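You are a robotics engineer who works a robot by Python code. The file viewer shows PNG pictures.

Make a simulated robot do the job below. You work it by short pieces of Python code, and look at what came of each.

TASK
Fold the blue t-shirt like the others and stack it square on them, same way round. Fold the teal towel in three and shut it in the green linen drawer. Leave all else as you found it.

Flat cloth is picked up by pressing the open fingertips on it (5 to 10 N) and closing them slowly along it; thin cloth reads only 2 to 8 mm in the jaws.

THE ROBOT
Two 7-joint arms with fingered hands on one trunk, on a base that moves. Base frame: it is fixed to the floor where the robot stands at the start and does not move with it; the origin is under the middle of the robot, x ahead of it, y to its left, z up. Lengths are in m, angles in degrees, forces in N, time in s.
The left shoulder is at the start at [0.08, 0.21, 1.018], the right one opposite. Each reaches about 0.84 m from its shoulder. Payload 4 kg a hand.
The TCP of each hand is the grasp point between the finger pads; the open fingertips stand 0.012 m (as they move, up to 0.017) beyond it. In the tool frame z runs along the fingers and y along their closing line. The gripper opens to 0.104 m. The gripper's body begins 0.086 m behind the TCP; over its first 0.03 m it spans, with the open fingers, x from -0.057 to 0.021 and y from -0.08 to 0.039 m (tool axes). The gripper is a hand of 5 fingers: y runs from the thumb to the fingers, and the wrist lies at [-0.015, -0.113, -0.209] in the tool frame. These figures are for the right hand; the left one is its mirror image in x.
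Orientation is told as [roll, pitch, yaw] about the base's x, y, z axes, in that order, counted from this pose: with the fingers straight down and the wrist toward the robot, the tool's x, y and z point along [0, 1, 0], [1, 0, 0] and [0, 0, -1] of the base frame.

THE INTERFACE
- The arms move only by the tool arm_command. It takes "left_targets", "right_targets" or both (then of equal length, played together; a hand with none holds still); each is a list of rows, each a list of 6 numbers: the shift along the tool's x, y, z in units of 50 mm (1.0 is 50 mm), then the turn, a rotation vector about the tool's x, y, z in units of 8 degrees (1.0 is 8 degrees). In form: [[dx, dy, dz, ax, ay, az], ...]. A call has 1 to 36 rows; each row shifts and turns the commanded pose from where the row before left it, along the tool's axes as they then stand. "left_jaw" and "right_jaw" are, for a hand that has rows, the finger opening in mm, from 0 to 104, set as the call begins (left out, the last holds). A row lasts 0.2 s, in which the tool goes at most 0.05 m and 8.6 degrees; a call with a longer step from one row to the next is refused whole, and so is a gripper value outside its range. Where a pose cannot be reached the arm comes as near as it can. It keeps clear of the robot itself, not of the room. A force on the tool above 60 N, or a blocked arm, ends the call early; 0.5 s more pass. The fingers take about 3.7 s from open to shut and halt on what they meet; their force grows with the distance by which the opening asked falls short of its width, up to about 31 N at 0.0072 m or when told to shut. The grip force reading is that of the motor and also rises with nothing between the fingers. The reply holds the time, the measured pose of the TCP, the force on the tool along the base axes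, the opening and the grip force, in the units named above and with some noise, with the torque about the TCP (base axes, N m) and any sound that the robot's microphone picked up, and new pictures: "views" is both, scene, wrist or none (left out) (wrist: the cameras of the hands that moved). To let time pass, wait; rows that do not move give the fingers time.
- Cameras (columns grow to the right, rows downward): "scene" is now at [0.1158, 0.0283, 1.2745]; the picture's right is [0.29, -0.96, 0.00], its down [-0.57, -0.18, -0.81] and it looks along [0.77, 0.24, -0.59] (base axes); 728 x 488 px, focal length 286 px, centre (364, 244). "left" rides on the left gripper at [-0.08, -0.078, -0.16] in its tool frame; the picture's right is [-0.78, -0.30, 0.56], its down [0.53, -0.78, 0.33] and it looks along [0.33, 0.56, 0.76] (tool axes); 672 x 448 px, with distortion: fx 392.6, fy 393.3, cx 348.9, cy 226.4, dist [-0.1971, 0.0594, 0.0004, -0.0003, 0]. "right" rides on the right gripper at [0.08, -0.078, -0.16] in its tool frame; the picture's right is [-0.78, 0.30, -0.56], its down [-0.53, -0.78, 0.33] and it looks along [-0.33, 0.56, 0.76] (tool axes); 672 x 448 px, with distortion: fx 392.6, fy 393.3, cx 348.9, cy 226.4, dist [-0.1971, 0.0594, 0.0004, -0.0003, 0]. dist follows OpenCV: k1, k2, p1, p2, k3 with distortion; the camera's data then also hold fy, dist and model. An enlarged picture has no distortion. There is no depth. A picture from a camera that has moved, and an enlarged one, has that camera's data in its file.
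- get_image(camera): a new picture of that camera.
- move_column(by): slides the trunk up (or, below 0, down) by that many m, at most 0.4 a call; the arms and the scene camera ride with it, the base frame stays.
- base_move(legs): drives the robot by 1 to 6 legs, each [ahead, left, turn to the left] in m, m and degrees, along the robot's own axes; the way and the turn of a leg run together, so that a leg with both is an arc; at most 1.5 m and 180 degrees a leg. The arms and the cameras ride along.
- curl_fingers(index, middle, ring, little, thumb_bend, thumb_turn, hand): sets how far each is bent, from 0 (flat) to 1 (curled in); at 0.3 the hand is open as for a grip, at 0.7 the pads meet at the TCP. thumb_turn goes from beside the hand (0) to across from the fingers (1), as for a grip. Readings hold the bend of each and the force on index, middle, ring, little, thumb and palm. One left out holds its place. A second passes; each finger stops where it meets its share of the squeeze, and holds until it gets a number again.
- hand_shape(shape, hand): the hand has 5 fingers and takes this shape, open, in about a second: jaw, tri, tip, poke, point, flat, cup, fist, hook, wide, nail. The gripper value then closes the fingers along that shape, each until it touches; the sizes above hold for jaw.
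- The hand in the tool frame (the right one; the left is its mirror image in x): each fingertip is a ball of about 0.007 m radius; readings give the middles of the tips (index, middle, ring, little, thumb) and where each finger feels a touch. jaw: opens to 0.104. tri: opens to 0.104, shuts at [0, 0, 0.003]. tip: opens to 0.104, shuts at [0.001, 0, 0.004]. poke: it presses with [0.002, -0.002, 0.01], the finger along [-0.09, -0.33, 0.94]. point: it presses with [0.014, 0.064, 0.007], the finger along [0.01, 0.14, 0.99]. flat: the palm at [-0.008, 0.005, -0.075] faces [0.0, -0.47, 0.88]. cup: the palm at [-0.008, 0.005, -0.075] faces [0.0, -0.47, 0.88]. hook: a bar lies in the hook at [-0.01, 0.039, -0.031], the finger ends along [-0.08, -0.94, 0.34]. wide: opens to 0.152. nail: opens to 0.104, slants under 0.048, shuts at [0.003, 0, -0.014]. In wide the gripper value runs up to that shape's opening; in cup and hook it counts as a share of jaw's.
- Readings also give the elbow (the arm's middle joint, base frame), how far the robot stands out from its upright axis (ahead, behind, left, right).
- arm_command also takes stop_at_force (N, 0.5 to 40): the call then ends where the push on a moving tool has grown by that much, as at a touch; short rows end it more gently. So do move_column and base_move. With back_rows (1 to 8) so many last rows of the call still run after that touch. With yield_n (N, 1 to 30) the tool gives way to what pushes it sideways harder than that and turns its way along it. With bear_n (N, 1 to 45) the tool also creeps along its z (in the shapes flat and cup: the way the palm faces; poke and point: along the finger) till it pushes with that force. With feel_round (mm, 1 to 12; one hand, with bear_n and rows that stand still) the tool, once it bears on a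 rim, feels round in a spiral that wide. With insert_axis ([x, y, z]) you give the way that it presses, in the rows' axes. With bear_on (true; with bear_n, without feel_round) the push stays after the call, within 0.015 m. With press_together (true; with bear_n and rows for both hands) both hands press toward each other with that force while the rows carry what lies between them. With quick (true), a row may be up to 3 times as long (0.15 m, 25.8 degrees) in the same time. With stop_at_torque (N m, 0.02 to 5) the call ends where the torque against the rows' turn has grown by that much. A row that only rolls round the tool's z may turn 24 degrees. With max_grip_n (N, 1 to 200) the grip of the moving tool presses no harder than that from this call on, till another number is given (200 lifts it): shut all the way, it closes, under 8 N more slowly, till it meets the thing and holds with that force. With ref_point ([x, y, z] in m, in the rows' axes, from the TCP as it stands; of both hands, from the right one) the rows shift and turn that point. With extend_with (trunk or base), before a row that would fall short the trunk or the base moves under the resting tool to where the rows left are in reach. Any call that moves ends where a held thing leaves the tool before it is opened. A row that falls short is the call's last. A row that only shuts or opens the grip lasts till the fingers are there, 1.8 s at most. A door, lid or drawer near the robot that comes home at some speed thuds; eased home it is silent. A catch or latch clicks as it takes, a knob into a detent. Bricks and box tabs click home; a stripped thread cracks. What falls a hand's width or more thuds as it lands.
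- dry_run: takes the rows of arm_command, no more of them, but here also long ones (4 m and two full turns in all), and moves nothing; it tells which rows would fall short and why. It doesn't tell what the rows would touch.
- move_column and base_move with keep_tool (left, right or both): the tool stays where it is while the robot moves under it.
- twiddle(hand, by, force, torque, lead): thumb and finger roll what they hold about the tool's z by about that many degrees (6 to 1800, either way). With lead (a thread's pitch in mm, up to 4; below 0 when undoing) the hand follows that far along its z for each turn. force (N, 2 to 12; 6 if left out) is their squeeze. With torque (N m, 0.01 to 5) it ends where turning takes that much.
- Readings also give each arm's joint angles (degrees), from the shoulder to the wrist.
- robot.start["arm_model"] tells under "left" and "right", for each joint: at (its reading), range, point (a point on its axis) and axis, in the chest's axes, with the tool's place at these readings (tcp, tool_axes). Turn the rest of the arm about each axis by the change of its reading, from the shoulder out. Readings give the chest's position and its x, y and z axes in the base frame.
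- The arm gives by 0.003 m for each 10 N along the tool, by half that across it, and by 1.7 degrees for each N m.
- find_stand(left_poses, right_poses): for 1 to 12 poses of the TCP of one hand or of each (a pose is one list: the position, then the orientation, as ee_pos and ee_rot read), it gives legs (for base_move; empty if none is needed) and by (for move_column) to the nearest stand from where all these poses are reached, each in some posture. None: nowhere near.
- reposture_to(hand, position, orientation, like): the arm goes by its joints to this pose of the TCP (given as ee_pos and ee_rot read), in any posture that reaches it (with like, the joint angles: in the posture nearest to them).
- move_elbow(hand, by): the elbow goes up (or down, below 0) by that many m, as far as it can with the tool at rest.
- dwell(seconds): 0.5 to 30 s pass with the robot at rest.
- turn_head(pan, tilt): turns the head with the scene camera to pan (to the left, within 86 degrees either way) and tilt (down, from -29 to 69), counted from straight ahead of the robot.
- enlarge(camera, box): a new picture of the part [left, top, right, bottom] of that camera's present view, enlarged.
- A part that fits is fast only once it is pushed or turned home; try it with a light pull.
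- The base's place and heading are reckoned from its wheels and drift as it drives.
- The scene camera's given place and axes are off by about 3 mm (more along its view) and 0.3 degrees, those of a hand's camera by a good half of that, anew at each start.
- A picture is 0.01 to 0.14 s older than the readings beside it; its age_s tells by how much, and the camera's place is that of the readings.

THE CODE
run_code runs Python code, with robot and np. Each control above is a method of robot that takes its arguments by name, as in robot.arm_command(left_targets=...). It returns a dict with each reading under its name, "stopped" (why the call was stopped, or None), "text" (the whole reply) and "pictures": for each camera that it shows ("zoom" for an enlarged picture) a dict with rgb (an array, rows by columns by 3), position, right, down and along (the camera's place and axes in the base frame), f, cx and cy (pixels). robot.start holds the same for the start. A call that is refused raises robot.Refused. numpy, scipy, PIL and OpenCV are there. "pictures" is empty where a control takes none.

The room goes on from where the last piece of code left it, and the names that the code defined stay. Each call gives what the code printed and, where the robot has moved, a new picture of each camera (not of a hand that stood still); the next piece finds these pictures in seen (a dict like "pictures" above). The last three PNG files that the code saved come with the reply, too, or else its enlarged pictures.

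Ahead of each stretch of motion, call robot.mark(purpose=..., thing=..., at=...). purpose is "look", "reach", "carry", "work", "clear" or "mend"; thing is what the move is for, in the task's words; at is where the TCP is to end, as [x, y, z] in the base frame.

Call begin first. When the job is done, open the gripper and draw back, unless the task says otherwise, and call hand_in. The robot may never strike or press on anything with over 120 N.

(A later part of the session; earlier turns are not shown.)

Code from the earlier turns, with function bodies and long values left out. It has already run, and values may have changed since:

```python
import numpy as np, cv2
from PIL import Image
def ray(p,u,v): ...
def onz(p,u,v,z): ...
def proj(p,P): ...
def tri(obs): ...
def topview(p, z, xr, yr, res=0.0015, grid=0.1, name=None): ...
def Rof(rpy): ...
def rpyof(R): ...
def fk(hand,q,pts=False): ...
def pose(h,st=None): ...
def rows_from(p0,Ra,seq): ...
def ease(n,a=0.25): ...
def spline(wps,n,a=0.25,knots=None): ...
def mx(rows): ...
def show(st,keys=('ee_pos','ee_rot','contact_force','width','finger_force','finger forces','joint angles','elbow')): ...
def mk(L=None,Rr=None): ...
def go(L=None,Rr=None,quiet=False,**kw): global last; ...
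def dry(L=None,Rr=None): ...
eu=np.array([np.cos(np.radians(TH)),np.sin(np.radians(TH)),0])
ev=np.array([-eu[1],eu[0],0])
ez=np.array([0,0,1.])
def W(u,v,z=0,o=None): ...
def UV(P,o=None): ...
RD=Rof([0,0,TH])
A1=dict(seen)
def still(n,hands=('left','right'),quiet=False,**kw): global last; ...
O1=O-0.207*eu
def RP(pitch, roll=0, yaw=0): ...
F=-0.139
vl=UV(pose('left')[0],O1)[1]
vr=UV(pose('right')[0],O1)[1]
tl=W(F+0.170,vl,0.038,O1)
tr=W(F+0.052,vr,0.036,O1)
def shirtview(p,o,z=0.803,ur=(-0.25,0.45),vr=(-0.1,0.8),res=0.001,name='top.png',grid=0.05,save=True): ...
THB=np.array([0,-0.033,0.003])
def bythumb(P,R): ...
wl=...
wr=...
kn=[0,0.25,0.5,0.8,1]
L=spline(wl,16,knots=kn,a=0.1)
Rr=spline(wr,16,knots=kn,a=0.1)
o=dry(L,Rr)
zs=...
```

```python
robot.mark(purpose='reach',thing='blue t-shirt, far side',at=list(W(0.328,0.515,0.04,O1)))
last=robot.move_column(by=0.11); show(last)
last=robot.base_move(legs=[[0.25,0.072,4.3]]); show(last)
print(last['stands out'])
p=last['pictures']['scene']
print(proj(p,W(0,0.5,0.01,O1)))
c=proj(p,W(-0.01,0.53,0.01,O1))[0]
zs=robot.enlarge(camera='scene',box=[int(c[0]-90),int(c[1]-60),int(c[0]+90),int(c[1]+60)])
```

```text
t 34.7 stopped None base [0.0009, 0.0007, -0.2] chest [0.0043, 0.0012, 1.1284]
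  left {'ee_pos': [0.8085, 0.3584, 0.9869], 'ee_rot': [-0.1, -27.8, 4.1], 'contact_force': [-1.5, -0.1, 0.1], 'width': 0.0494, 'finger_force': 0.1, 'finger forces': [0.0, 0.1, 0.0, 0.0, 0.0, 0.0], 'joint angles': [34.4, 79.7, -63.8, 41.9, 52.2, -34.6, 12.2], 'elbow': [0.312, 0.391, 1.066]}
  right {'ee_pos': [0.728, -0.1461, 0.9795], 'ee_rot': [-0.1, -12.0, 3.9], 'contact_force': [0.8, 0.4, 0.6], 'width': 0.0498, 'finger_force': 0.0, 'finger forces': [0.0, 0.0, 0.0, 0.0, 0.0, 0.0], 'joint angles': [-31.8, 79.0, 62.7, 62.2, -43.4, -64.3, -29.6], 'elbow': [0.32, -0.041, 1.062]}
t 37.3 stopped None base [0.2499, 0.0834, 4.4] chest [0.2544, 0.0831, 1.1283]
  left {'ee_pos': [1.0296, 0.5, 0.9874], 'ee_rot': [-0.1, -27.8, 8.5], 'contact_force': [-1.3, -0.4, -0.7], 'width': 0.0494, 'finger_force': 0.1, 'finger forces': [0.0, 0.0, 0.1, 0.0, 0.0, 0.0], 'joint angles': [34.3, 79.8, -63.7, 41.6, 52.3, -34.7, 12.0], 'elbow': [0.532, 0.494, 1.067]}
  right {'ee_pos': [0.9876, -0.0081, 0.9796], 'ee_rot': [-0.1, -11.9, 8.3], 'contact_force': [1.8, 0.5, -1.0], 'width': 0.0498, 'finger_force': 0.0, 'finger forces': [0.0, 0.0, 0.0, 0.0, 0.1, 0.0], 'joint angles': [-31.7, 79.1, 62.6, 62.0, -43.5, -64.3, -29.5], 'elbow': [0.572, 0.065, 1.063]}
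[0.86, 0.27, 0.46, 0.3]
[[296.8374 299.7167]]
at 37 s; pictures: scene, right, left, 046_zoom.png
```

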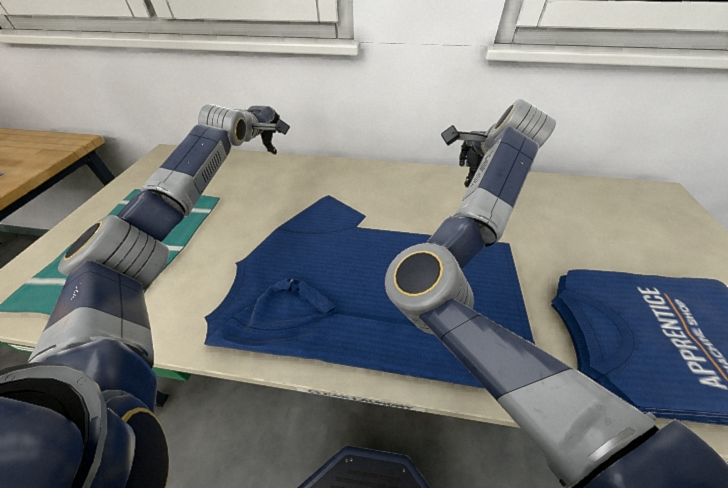

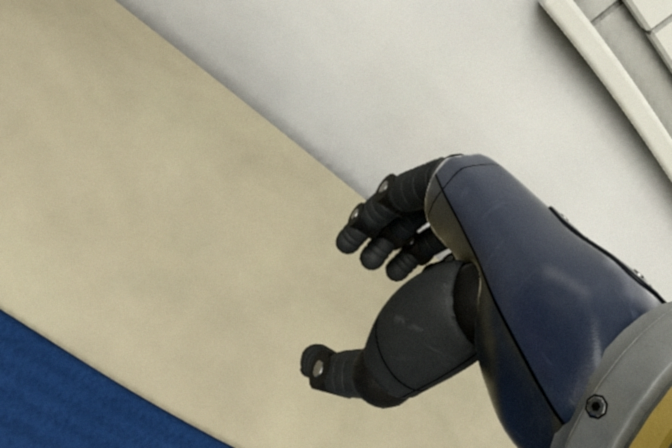

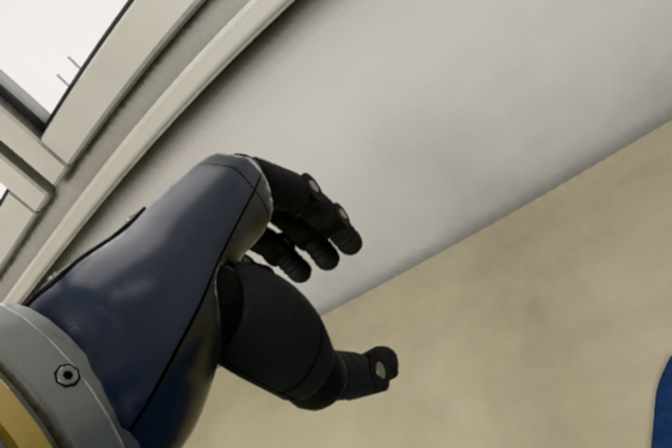

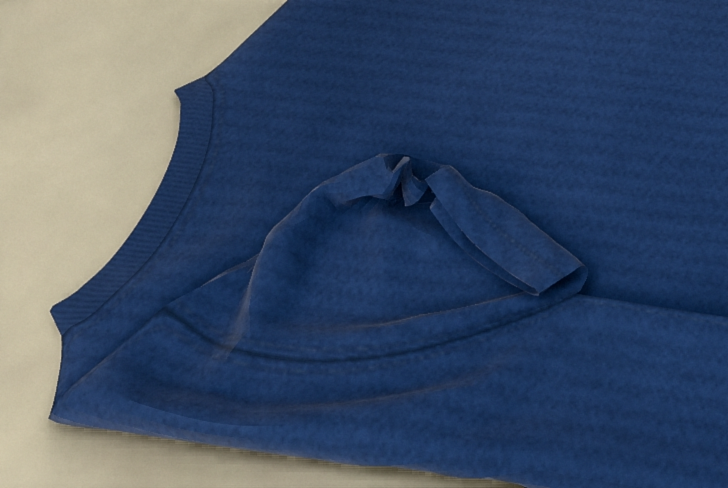

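```python
zc=zs['pictures']['zoom']
def old(u,v): return (A1['scene'],180+(u+0.5)*150/728-0.5,150+(v+0.5)*150/728-0.5)
for n,a,b in [('collar far',(173,118),(175,90)),('fold end',(53,366),(49,418)),('cuff low free',(572,238),(536,295)),('cuff low crease',(621,212),(587,266)),('spike',(429,130),(406,156)),('spike low',(429,187),(406,206)),('cuff tip',(451,152),(426,178)),('shoulder',(175,268),(166,310))]:
    X,e=tri([old(*a),(zc,*b)]); print(n,UV(X,O1),X[2],e)
zz=robot.enlarge(camera='scene',box=[190,180,560,410])['pictures']['zoom']
shirtview(zz,O1,res=0.0008)
shirtview(zc,O1,z=0.81,ur=(-0.16,0.16),vr=(0.33,0.73),res=0.0004,name='l.png');
```

```text
collar far [0.0874 0.692 ] 0.8005 [0.0011, 0.0011]
fold end [-0.1243  0.6578] 0.805 [0.0011, 0.0011]
cuff low free [-0.0302  0.4284] 0.8195 [0.0005, 0.0005]
cuff low crease [-0.0116  0.4056] 0.823 [0.0014, 0.0014]
spike [0.0365 0.5179] 0.8345 [0.0005, 0.0005]
spike low [0.0186 0.5176] 0.8108 [0.0013, 0.0013]
cuff tip [0.0288 0.5054] 0.8266 [0.0007, 0.0007]
shoulder [-0.066   0.6183] 0.8189 [0.0009, 0.0009]
at 37 s; pictures: top.png, l.png
```

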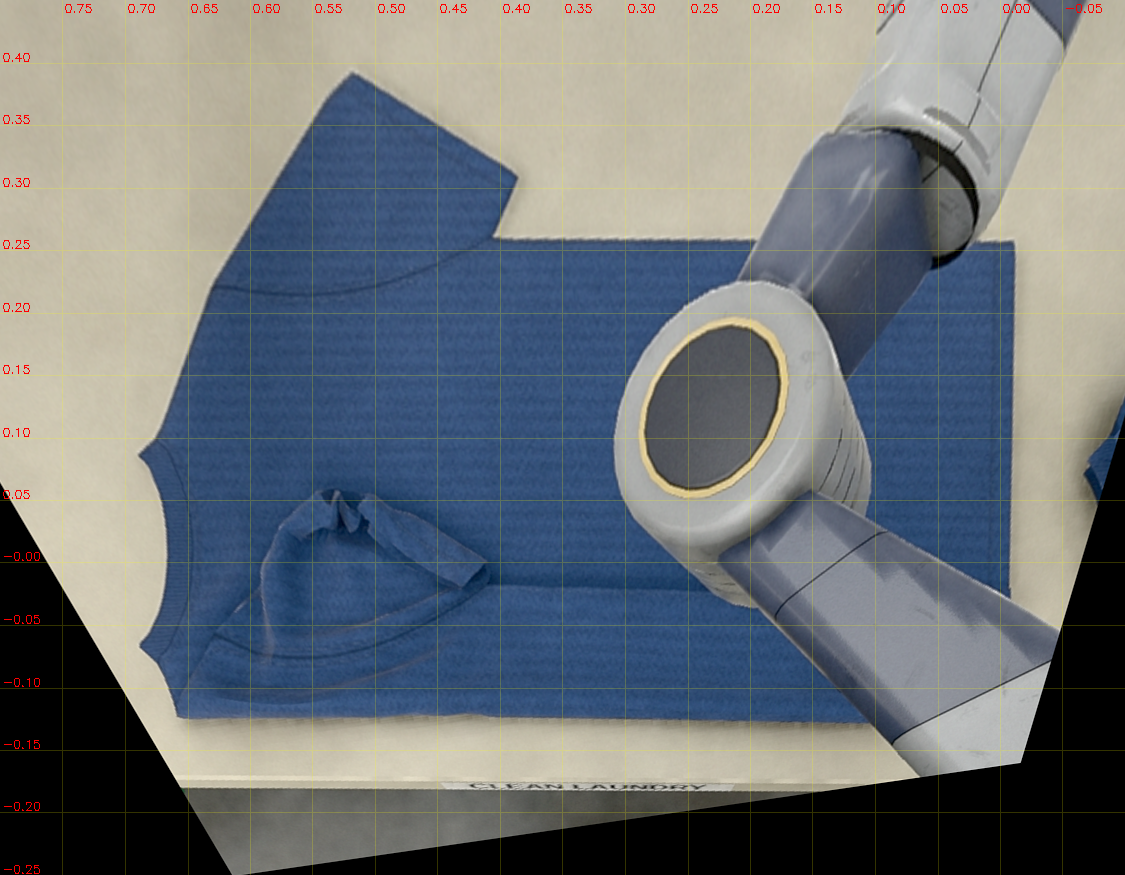

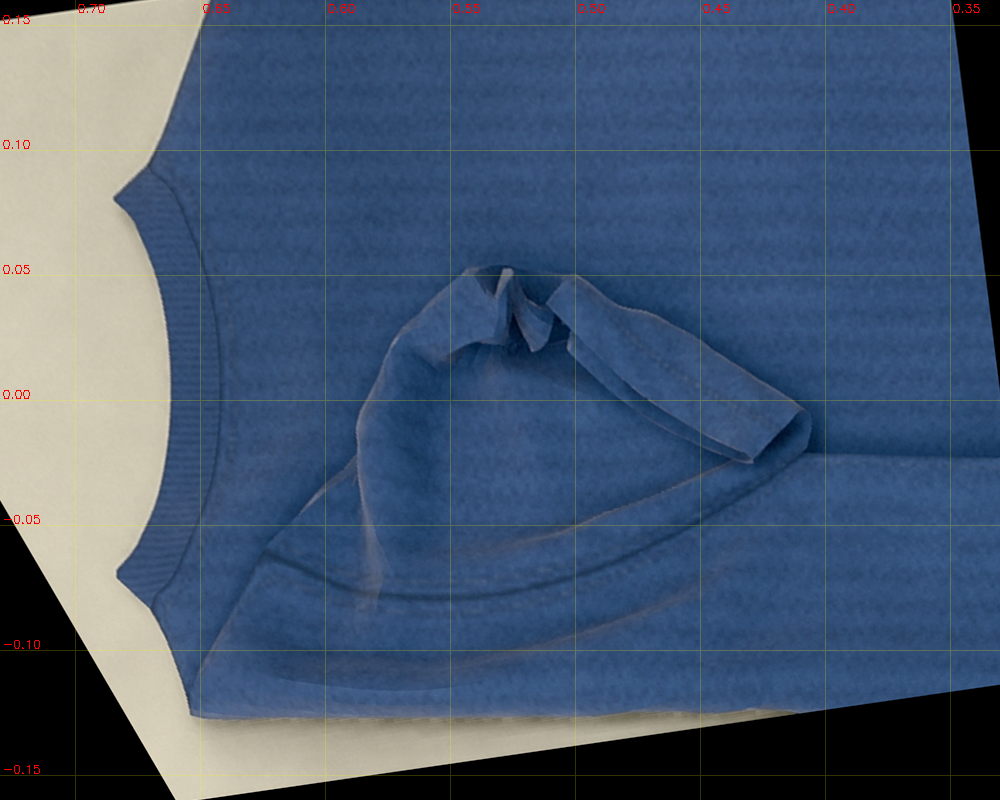

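```python
def thumb_off(w): return np.array([0,-(w/2+0.008),0.003])
def spread_pose(T,w,yaw,dz=0.006):
    sep=w+0.016; R=RP(-np.degrees(np.arcsin((dz+0.001)/sep)),0,yaw)
    return (np.array(T)-R@thumb_off(w),R)
T=W(-0.058,0.505,0.0105,O1)
p0=spread_pose(T,0.020,-22)
gr2=W(0.2335,0.034,0,O1)
robot.mark(purpose='mend',thing='blue t-shirt, turned-back near cuff',at=list(p0[0]))
L=spline([pose('left'),(p0[0]+np.array([0.05,0.02,0.10]),p0[1]),(p0[0]+0.03*ez,p0[1])],15)
Rr=spline([pose('right'),(gr2+0.045*ez,RD)],15)
print(mx(rows_from(*pose('left'),L)))
o=dry(L,Rr)
if 'every row is in reach' in o['text']:
    go(L,Rr,left_jaw=20,right_jaw=30)
    print(last['left_fingertips'])
```

```text
(np.float64(0.044974335168852936), np.float64(3.2185240541151265))
every row is in reach
left fingertips at the last pose, as now bent (base frame): [[0.654, 0.303, 0.849], [0.659, 0.319, 0.849], [0.664, 0.335, 0.853], [0.668, 0.35, 0.865], [0.595, 0.329, 0.837]]
right fingertips at the last pose, as now bent (base frame): [[0.965, -0.116, 0.841], [0.966, -0.133, 0.841], [0.968, -0.149, 0.844], [0.97, -0.164, 0.857], [0.9, -0.127, 0.842]]
t 41.2 stopped None base [0.25, 0.0835, 4.4] chest [0.2522, 0.0824, 1.1281]
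  left {'ee_pos': [0.6255, 0.3191, 0.8468], 'ee_rot': [0.1, -11.2, -17.8], 'contact_force': [-0.1, 0.4, -0.2], 'width': 0.0198, 'finger_force': 0.0, 'finger forces': [0.0, 0.1, 0.1, 0.1, 0.0, 0.0], 'joint angles': [101.0, 50.6, -106.2, 131.1, 42.4, -57.0, 9.7], 'elbow': [0.232, 0.519, 0.9421]}
  right {'ee_pos': [0.9333, -0.1253, 0.8456], 'ee_rot': [0.2, -0.2, 4.3], 'contact_force': [1.5, -0.2, 1.1], 'width': 0.03, 'finger_force': 0.0, 'finger forces': [0.1, 0.0, 0.1, 0.0, 0.0, 0.0], 'joint angles': [-23.7, 67.1, 70.0, 66.7, -37.7, -68.2, -39.8], 'elbow': [0.578, 0.024, 1.005]}
  TEXT: ["left joints allow a turn about the tool's z of: [220.0, -130.0]", "right joints allow a turn about the tool's z of: [100.0, -70.0]"]
[[-0.0061, 0.0171, 0.004], [0.011, 0.017, 0.0036], [0.0269, 0.0185, 0.0003], [0.0429, 0.02, -0.0121], [0.0001, -0.0179, 0.0032]]
at 41 s; pictures: scene, right, left
```

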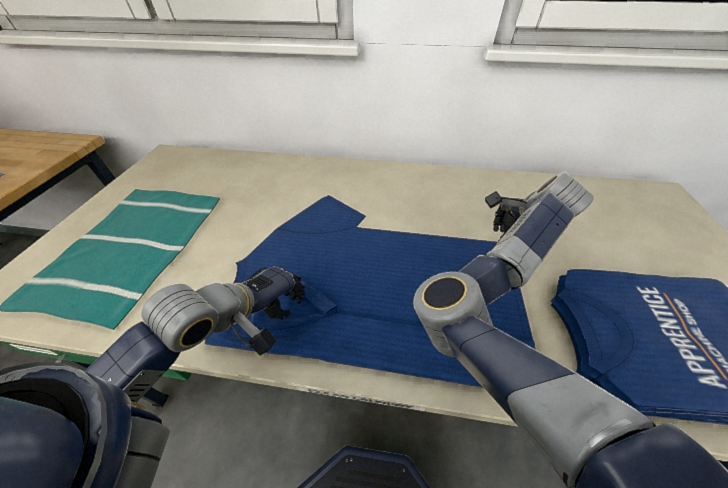

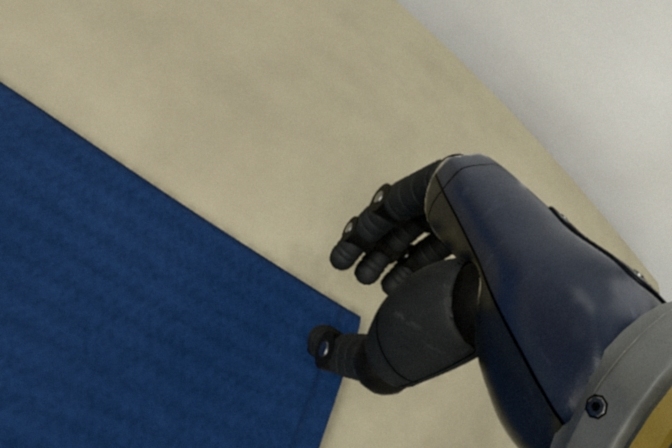

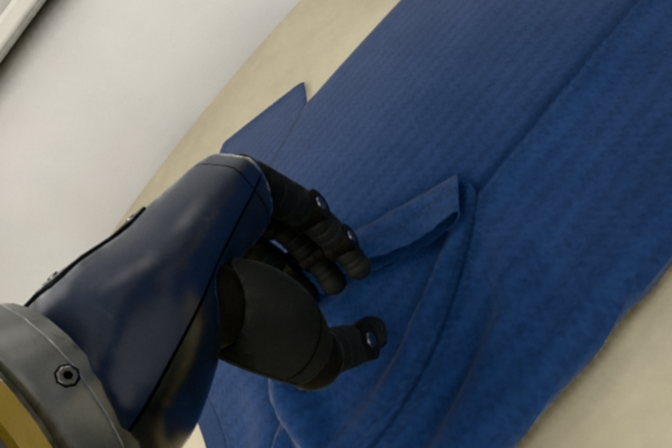

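```python
go(spline([pose('left'),p0],4),None)
seq=[spread_pose(T,min(0.104,0.020+0.0056*(i+1)),-22) for i in range(16)]
go(seq,None,left_jaw=104)
print(last['left_fingertips'])
c=proj(robot.get_image(camera='scene')['pictures']['scene'],W(0.0,0.50,0.01,O1))[0]
zs=robot.enlarge(camera='scene',box=[int(c[0]-90),int(c[1]-60),int(c[0]+90),int(c[1]+60)])
```

```text
t 42.5 stopped None base [0.25, 0.0835, 4.4] chest [0.2517, 0.0823, 1.1286]
  left {'ee_pos': [0.6253, 0.3187, 0.8183], 'ee_rot': [0.1, -11.2, -18.1], 'contact_force': [-2.0, 0.4, 3.9], 'width': 0.0201, 'finger_force': 0.1, 'finger forces': [0.1, 0.0, 0.1, 0.0, 0.0, 0.0], 'joint angles': [100.8, 55.8, -114.5, 127.9, 37.9, -47.1, 14.6], 'elbow': [0.23, 0.536, 0.967]}
  right {'ee_pos': [0.933, -0.1252, 0.8456], 'ee_rot': [0.2, -0.2, 4.3], 'contact_force': [0.8, -1.4, 1.0], 'width': 0.03, 'finger_force': 0.0, 'finger forces': [0.0, 0.0, 0.0, 0.0, 0.0, 0.0], 'joint angles': [-23.7, 67.0, 70.1, 66.7, -37.6, -68.1, -39.8], 'elbow': [0.578, 0.023, 1.005]}
  TEXT: ["left joints allow a turn about the tool's z of: [230.0, -130.0]"]
t 46.1 stopped None base [0.25, 0.0835, 4.4] chest [0.2526, 0.0824, 1.1285]
  left {'ee_pos': [0.6668, 0.3058, 0.8157], 'ee_rot': [-0.1, -3.4, -17.9], 'contact_force': [-2.1, -0.1, 0.2], 'width': 0.0973, 'finger_force': 0.0, 'finger forces': [0.0, 0.0, 0.1, 0.1, 0.0, 0.1], 'joint angles': [79.2, 55.0, -99.9, 119.6, 41.3, -60.9, 20.8], 'elbow': [0.322, 0.5451, 0.959]}
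  right {'ee_pos': [0.9334, -0.1253, 0.8456], 'ee_rot': [0.2, -0.2, 4.3], 'contact_force': [1.0, -1.7, -1.0], 'width': 0.03, 'finger_force': 0.0, 'finger forces': [0.1, 0.0, 0.1, 0.1, 0.1, 0.0], 'joint angles': [-23.8, 67.1, 70.1, 66.8, -37.6, -68.2, -39.8], 'elbow': [0.578, 0.024, 1.005]}
  TEXT: ["left joints allow a turn about the tool's z of: [200.0, -70.0]"]
[[-0.0063, 0.0582, 0.0018], [0.0102, 0.0591, 0.0037], [0.0272, 0.06, 0.0], [0.0426, 0.0577, -0.0188], [0.0005, -0.0615, -0.0007]]
at 47 s; pictures: scene, left, 055_zoom.png
```

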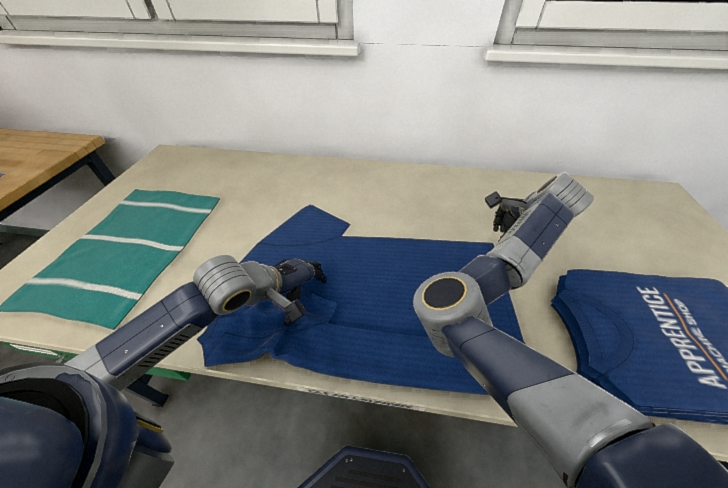

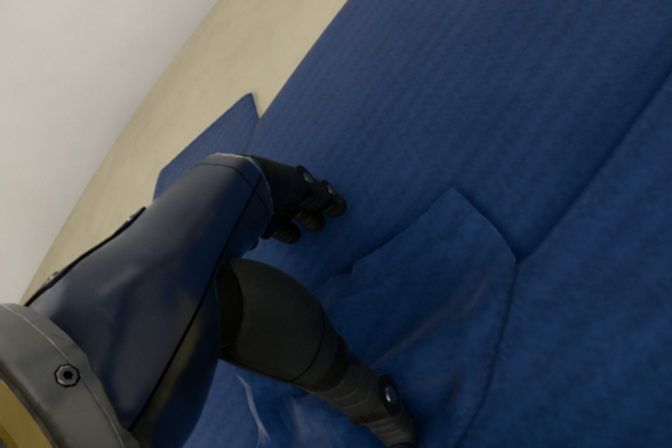

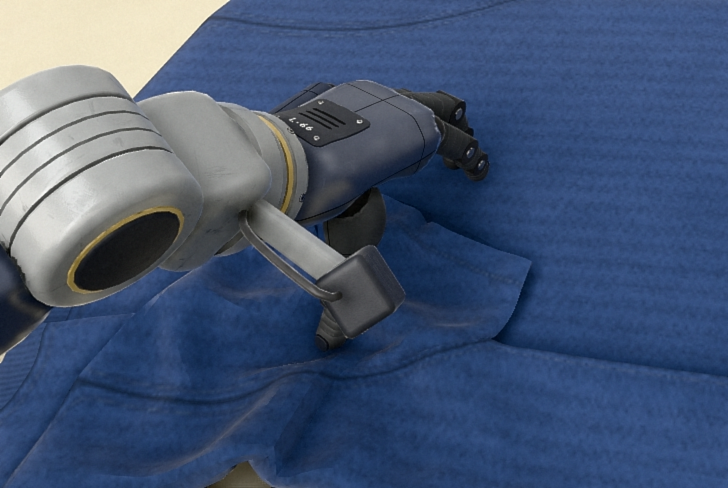

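```python
zz=robot.enlarge(camera='scene',box=[180,185,560,420])['pictures']['zoom']
shirtview(zz,O1,res=0.0008)
z2_=robot.enlarge(camera='scene',box=[185,290,365,400])['pictures']['zoom']
Image.fromarray(z2_['rgb']).save('z.png')
for t in last['left_fingertips']:
    P=pose('left')[0]+pose('left')[1]@np.array(t); print(UV(P,O1),P[2])
```

```text
[0.0494 0.4548] 0.8173657782032008
[0.0565 0.4698] 0.8154937539263889
[0.0635 0.4853] 0.8192109930435337
[0.0661 0.5009] 0.8378146378188167
[-0.059  0.506] 0.8127505537121971
at 47 s; pictures: top.png, z.png
```

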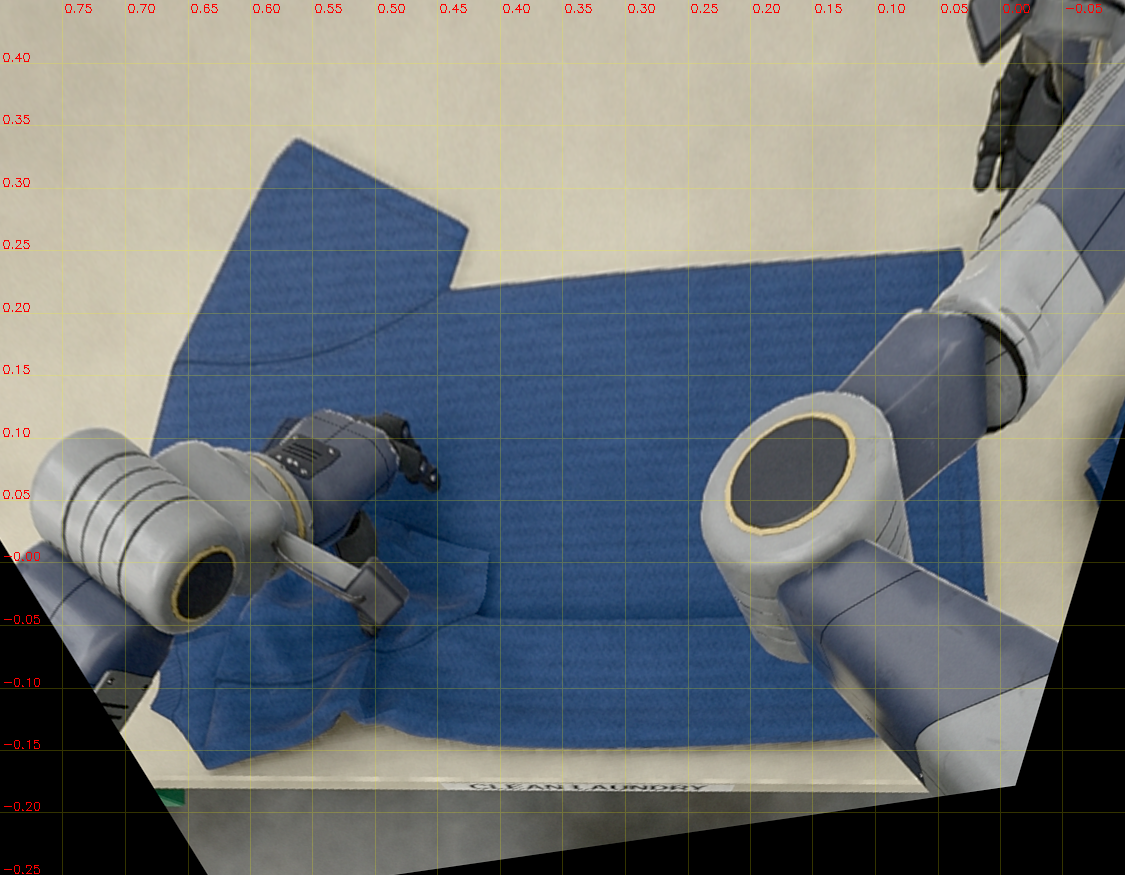

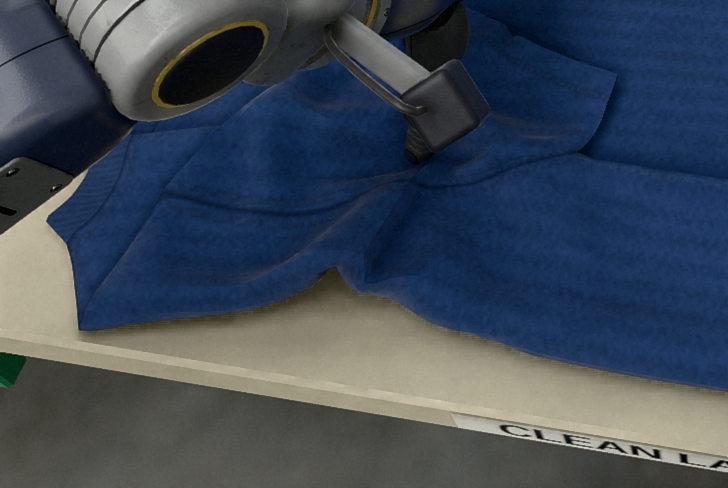

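```python
gl2=W(0.300,0.540,0,O1); gr2=W(0.224,0.062,0,O1)
RL2=RP(0,0,-8); RR2=RP(0,0,4)
robot.mark(purpose='reach',thing='blue t-shirt, far sleeve and hem corner',at=list(gl2+0.013*ez))
pl,Rl=pose('left')
L=spline([(pl,Rl),(pl+0.035*ez+0.004*eu,Rl),(pl+0.075*ez+0.07*eu+0.01*ev,RP(0,0,-16)),(gl2+0.06*ez-0.04*eu,RL2),(gl2+0.04*ez,RL2)],14)
Rr=spline([pose('right'),(gr2+0.04*ez,RR2)],14)
o=dry(L,Rr)
if 'every row is in reach' in o['text']:
    go(L[:4],Rr[:4],quiet=True)
    go(L[4:],Rr[4:],left_jaw=26,right_jaw=26)
    zz=robot.enlarge(camera='scene',box=[180,185,560,420])['pictures']['zoom']
    shirtview(zz,O1,res=0.0008)
    a=shirtview(robot.get_image(camera='left')['pictures']['left'],O1,ur=(0.15,0.40),vr=(0.38,0.66),res=0.0005,save=False)
    b=shirtview(robot.get_image(camera='right')['pictures']['right'],O1,ur=(0.10,0.35),vr=(-0.02,0.26),res=0.0005,save=False)
    n=min(len(a),len(b));Image.fromarray(np.hstack([a[:n],b[:n]])).save('h.png')
```

```text
every row is in reach
left fingertips at the last pose, as now bent (base frame): [[1.022, 0.375, 0.838], [1.024, 0.392, 0.836], [1.026, 0.408, 0.84], [1.024, 0.424, 0.859], [0.903, 0.389, 0.839]]
right fingertips at the last pose, as now bent (base frame): [[0.943, -0.088, 0.835], [0.946, -0.105, 0.835], [0.949, -0.12, 0.838], [0.953, -0.135, 0.851], [0.9, -0.1, 0.836]]
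  TEXT: ["left joints allow a turn about the tool's z of: [200.0, -130.0]", "right joints allow a turn about the tool's z of: [100.0, -70.0]"]
t 51.3 stopped None base [0.25, 0.0835, 4.4] chest [0.2536, 0.0825, 1.1275]
  left {'ee_pos': [0.9634, 0.3861, 0.8406], 'ee_rot': [0.0, 0.0, -3.6], 'contact_force': [-1.6, -0.8, -0.5], 'width': 0.0262, 'finger_force': 0.1, 'finger forces': [0.0, 0.1, 0.1, 0.2, 0.0, 0.0], 'joint angles': [26.1, 74.6, -70.0, 39.8, 62.6, -53.3, 3.6], 'elbow': [0.552, 0.459, 1.041]}
  right {'ee_pos': [0.9232, -0.0979, 0.8398], 'ee_rot': [-0.1, 0.0, 8.1], 'contact_force': [1.0, -2.4, 0.0], 'width': 0.0262, 'finger_force': 0.1, 'finger forces': [0.0, 0.0, 0.0, 0.1, 0.0, 0.1], 'joint angles': [-27.9, 66.3, 71.2, 69.5, -36.9, -69.1, -42.3], 'elbow': [0.565, 0.039, 1.001]}
  TEXT: ["left joints allow a turn about the tool's z of: [30.0, -70.0]", "right joints allow a turn about the tool's z of: [100.0, -80.0]"]
at 51 s; pictures: scene, right, left, top.png, h.png
```

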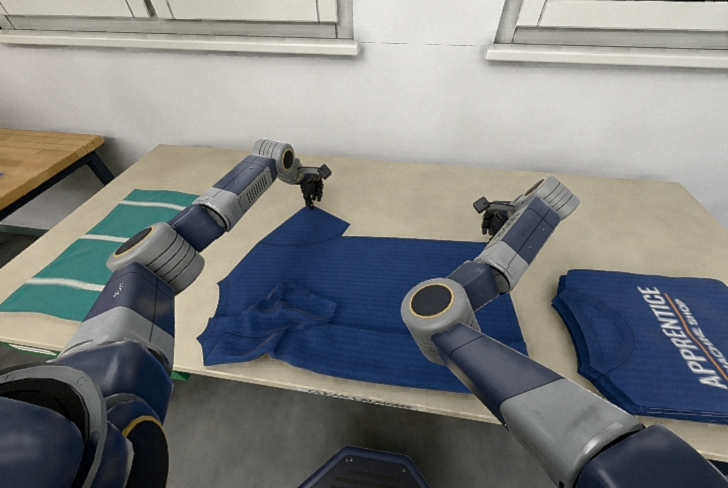

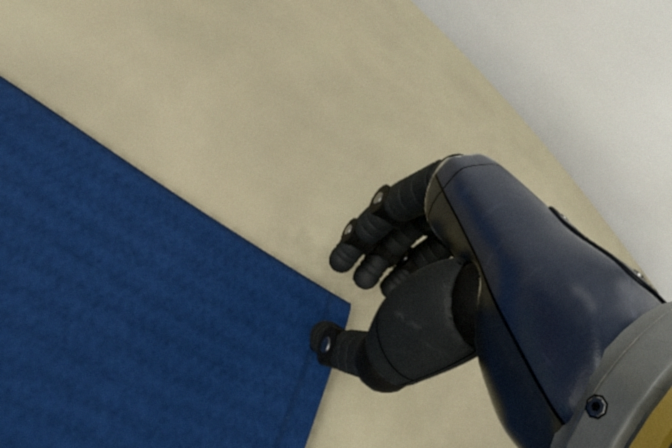

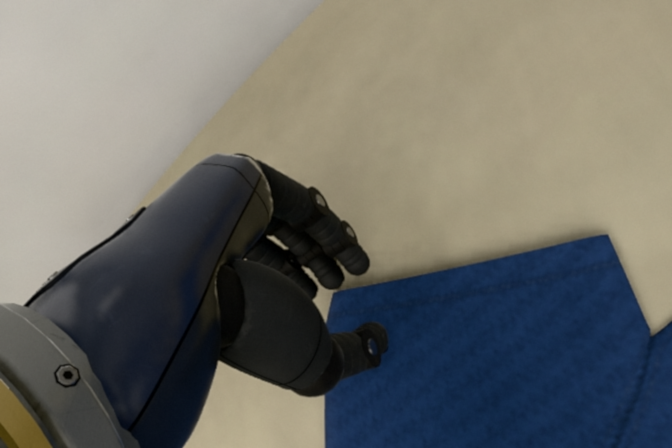

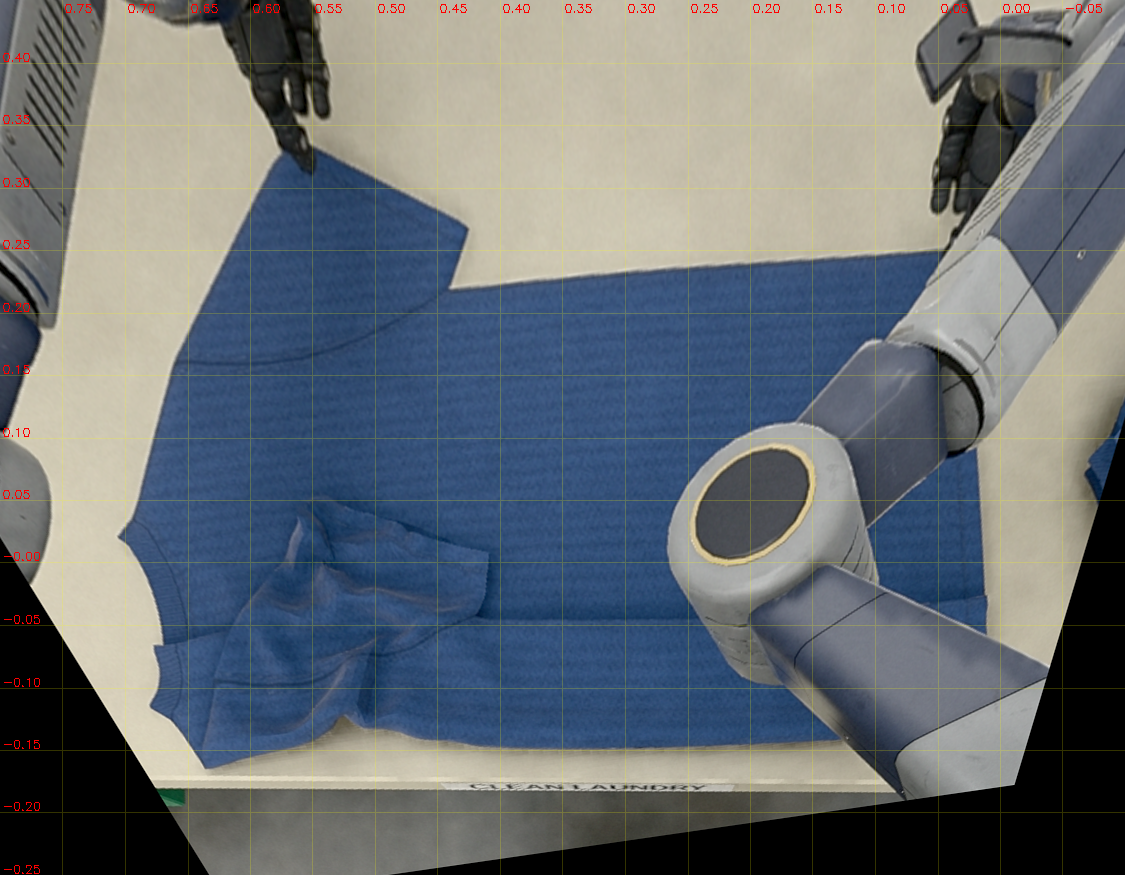

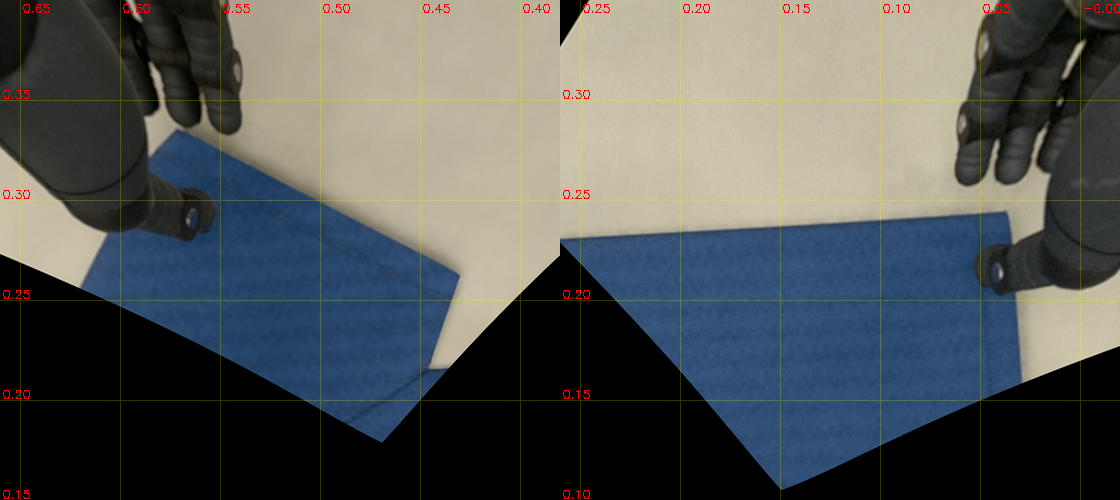

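```python
gl2=W(0.306,0.553,0,O1); gr2=W(0.225,0.060,0,O1)
robot.mark(purpose='reach',thing='blue t-shirt, far sleeve and hem corner',at=list(gl2+0.013*ez))
go(spline([pose('left'),(gl2+0.017*ez,RL2)],3),spline([pose('right'),(gr2+0.017*ez,RR2)],3),quiet=True)
still(5,bear_n=7)
still(7,bear_n=7,left_jaw=0,right_jaw=0)
za=robot.enlarge(camera='left',box=[250,210,470,400]);zb=robot.enlarge(camera='right',box=[220,210,440,400])
```

```text
TEXT: ["left joints allow a turn about the tool's z of: [20.0, -60.0]", "right joints allow a turn about the tool's z of: [100.0, -70.0]"]
t 54.4 stopped None base [0.25, 0.0835, 4.4] chest [0.2513, 0.0823, 1.1276]
  left {'ee_pos': [0.9707, 0.3985, 0.8135], 'ee_rot': [0.1, -0.2, -4.2], 'contact_force': [-0.8, 0.3, 8.3], 'width': 0.0243, 'finger_force': 0.0, 'finger forces': [0.0, 0.1, 0.1, 0.0, 0.0, 0.0], 'joint angles': [23.3, 73.0, -67.9, 31.5, 64.6, -49.3, -3.7], 'elbow': [0.557, 0.445, 1.033]}
  right {'ee_pos': [0.9225, -0.0991, 0.8131], 'ee_rot': [-0.1, 0.0, 8.1], 'contact_force': [0.3, -1.4, 7.7], 'width': 0.0266, 'finger_force': 0.2, 'finger forces': [0.1, 0.0, 0.0, 0.1, 0.0, 0.0], 'joint angles': [-27.3, 63.4, 72.0, 67.4, -34.6, -66.0, -42.3], 'elbow': [0.561, 0.034, 0.988]}
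t 58.0 stopped None base [0.25, 0.0835, 4.4] chest [0.2516, 0.0822, 1.1276]
  left {'ee_pos': [0.9706, 0.3977, 0.8112], 'ee_rot': [0.2, -0.3, -4.2], 'contact_force': [-1.0, 1.4, 7.0], 'width': 0.0, 'finger_force': 31.1, 'finger forces': [0.0, 0.0, 0.0, 0.0, 0.0, 0.0], 'joint angles': [23.4, 72.7, -67.9, 31.8, 64.4, -49.0, -3.5], 'elbow': [0.556, 0.445, 1.031]}
  right {'ee_pos': [0.9227, -0.0995, 0.8135], 'ee_rot': [-0.2, -0.2, 8.0], 'contact_force': [0.2, -2.2, 6.6], 'width': 0.0, 'finger_force': 31.0, 'finger forces': [0.0, 0.0, 0.0, 0.1, 0.0, 0.0], 'joint angles': [-27.4, 63.3, 72.0, 67.6, -34.4, -65.9, -42.5], 'elbow': [0.561, 0.034, 0.987]}
at 58 s; pictures: scene, right, left, 069_zoom.png, 070_zoom.png
```

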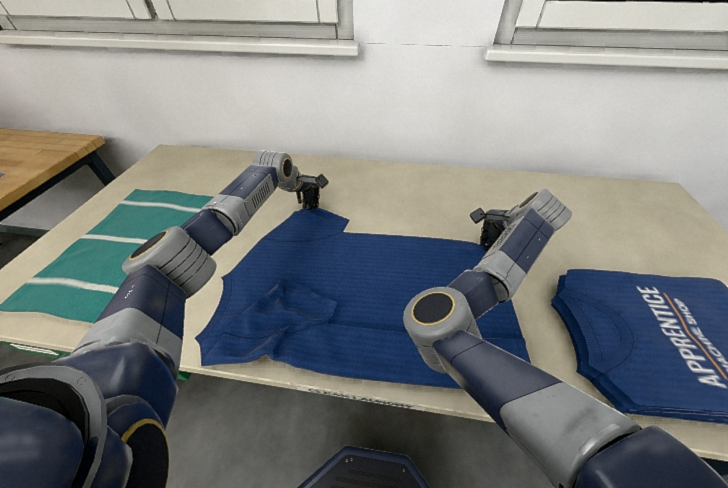

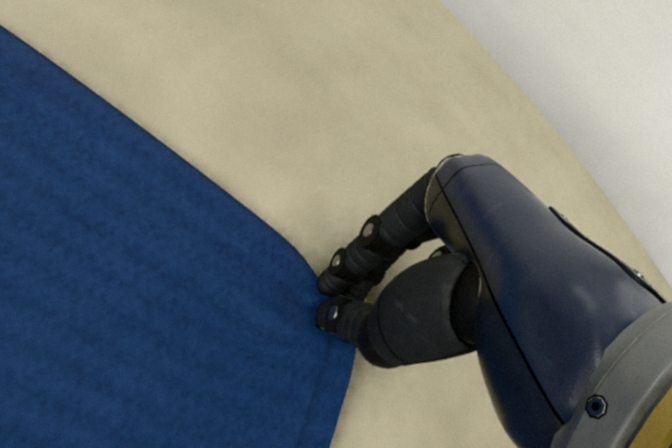

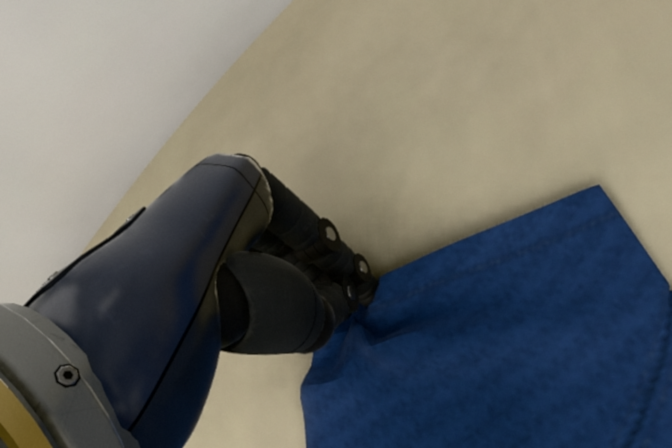

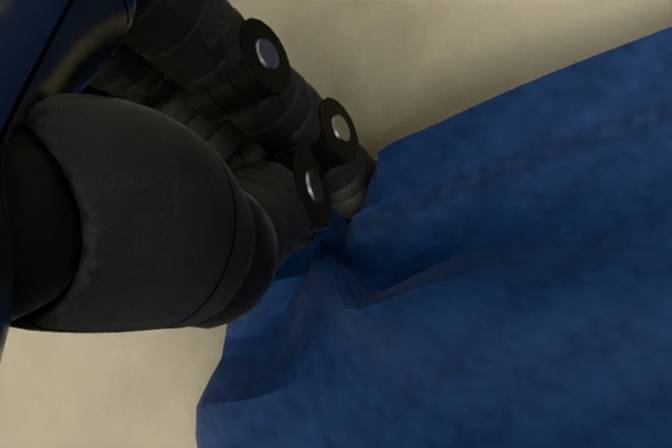

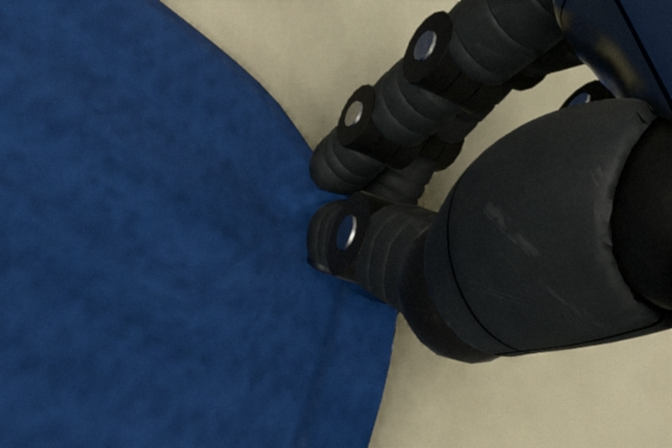

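```python
print(last['left_fingertips'],last['right_fingertips'])
tl=W(0.358,0.555,0.036,O1); tr=W(0.228,0.064,0.03,O1)
robot.mark(purpose='work',thing='blue t-shirt, far side',at=list(tl))
L=spline([pose('left'),(gl2+0.028*ez+0.008*eu,RP(-6,0,-9)),(tl,RP(-22,0,-12))],7);Rr=spline([pose('right'),(tr,RP(-5,0,0))],7)
o=dry(L,Rr)
if 'every row is in reach' in o['text']:
    go(L,Rr)
    zz=robot.enlarge(camera='scene',box=[180,185,560,420])['pictures']['zoom']
    shirtview(zz,O1,res=0.0008)
```

```text
[[-0.0069, -0.0002, 0.003], [0.0111, 0.0021, 0.002], [0.0268, -0.0005, 0.0006], [0.0413, 0.0017, -0.012], [0.0005, 0.007, -0.0007]] [[0.0074, 0.0045, 0.0051], [-0.0069, 0.0034, 0.0039], [-0.0267, -0.0002, -0.0003], [-0.0422, 0.0025, -0.0139], [0.0007, -0.01, 0.003]]
every row is in reach
left fingertips at the last pose, as now bent (base frame): [[1.02, 0.397, 0.828], [1.024, 0.415, 0.83], [1.024, 0.431, 0.831], [1.023, 0.447, 0.843], [1.026, 0.405, 0.835]]
right fingertips at the last pose, as now bent (base frame): [[0.931, -0.087, 0.82], [0.931, -0.101, 0.821], [0.929, -0.122, 0.825], [0.931, -0.136, 0.838], [0.917, -0.094, 0.821]]
t 61.4 stopped None base [0.25, 0.0835, 4.4] chest [0.2536, 0.0825, 1.1275]
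  left {'ee_pos': [1.0202, 0.4038, 0.8312], 'ee_rot': [-0.2, -21.6, -7.4], 'contact_force': [-1.8, 0.1, 0.0], 'width': 0.0, 'finger_force': 2.9, 'finger forces': [0.0, 0.1, 0.1, 0.0, 0.1, 0.0], 'joint angles': [26.3, 66.5, -60.7, 33.9, 70.2, -28.0, -19.6], 'elbow': [0.538, 0.4501, 0.999]}
  right {'ee_pos': [0.9262, -0.0944, 0.8252], 'ee_rot': [0.1, -4.5, 4.5], 'contact_force': [1.7, -1.2, -1.4], 'width': 0.0, 'finger_force': 30.6, 'finger forces': [0.0, 0.0, 0.0, 0.0, 0.0, 0.0], 'joint angles': [-31.1, 62.3, 72.6, 72.4, -32.5, -63.0, -40.2], 'elbow': [0.548, 0.0459, 0.983]}
  TEXT: ["left joints allow a turn about the tool's z of: [0.0, 0.0]", "right joints allow a turn about the tool's z of: [100.0, -90.0]"]
at 61 s; pictures: scene, right, left, top.png
```

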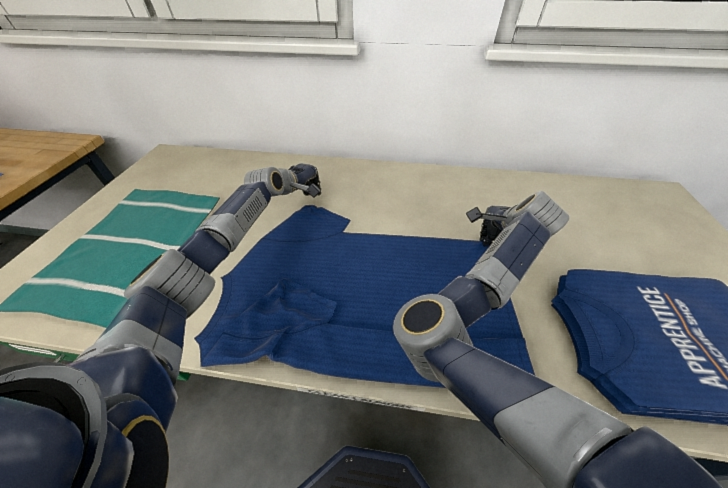

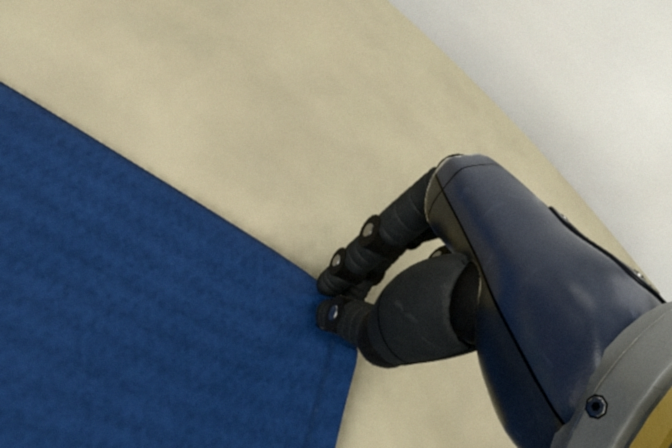

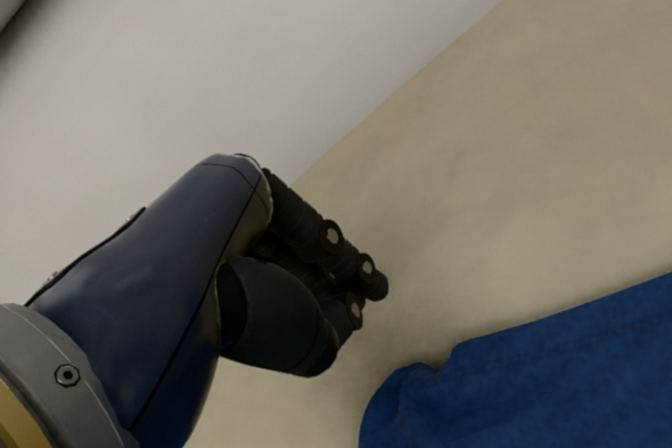

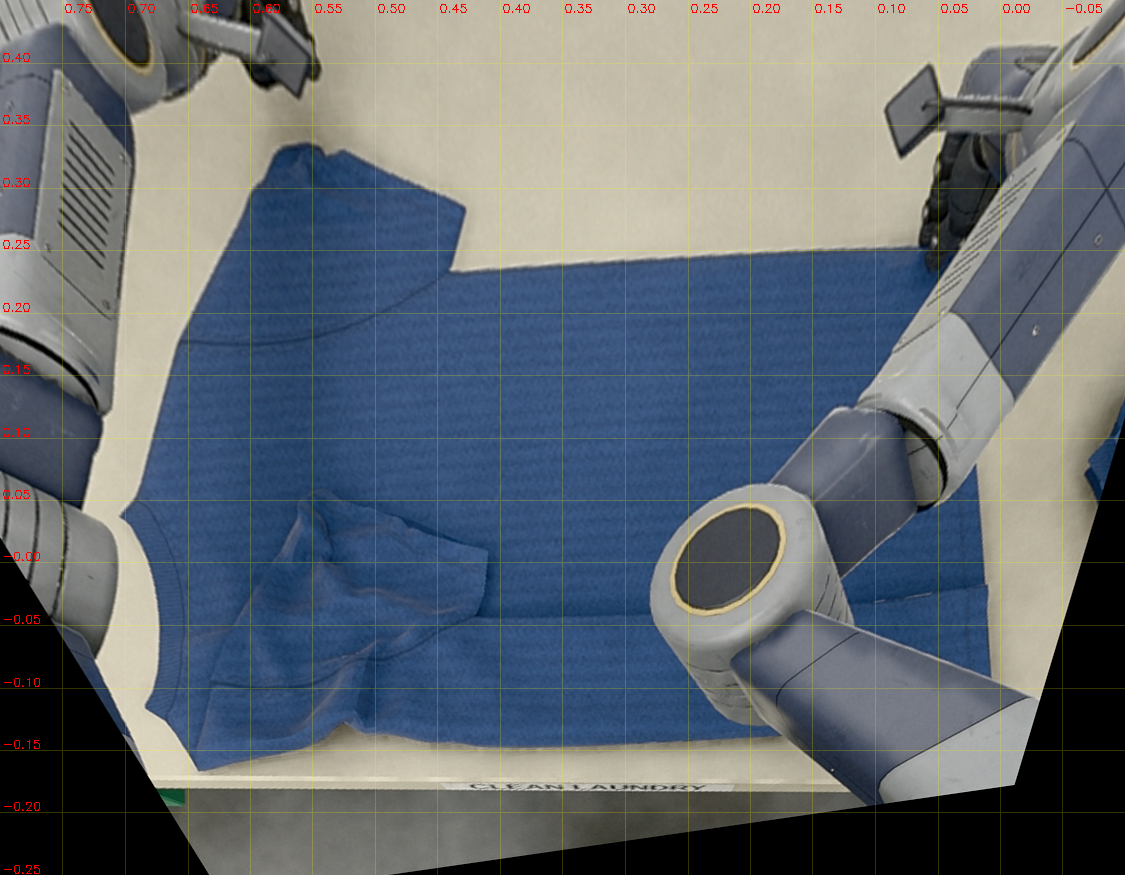

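```python
print(last['left_fingertips'],last['right_fingertips'])
zb=robot.enlarge(camera='right',box=[200,190,440,420])['pictures']['zoom']
im=zb['rgb'].copy(); im=(255*(im/255.)**0.6).astype(np.uint8); Image.fromarray(im).save('r.png')
shirtview(robot.get_image(camera='right')['pictures']['right'],O1,ur=(0.10,0.35),vr=(-0.02,0.26),res=0.0005,name='h.png')
p=robot.get_image(camera='scene')['pictures']['scene']; c=proj(p,pose('right')[0])[0]
zc=robot.enlarge(camera='scene',box=[int(c[0]-70),int(c[1]-35),int(c[0]+50),int(c[1]+45)])['pictures']['zoom']
Image.fromarray(zc['rgb']).save('z.png')
```

```text
[[-0.0095, 0.003, 0.0039], [0.0119, -0.0002, 0.003], [0.027, 0.0036, -0.0002], [0.0416, 0.0058, -0.0115], [0.0005, 0.0006, -0.003]] [[0.0074, 0.0045, 0.0051], [-0.0069, 0.0034, 0.0039], [-0.0267, -0.0002, -0.0003], [-0.0422, 0.0025, -0.0139], [0.0007, -0.0095, 0.0032]]
at 61 s; pictures: r.png, h.png, z.png
```

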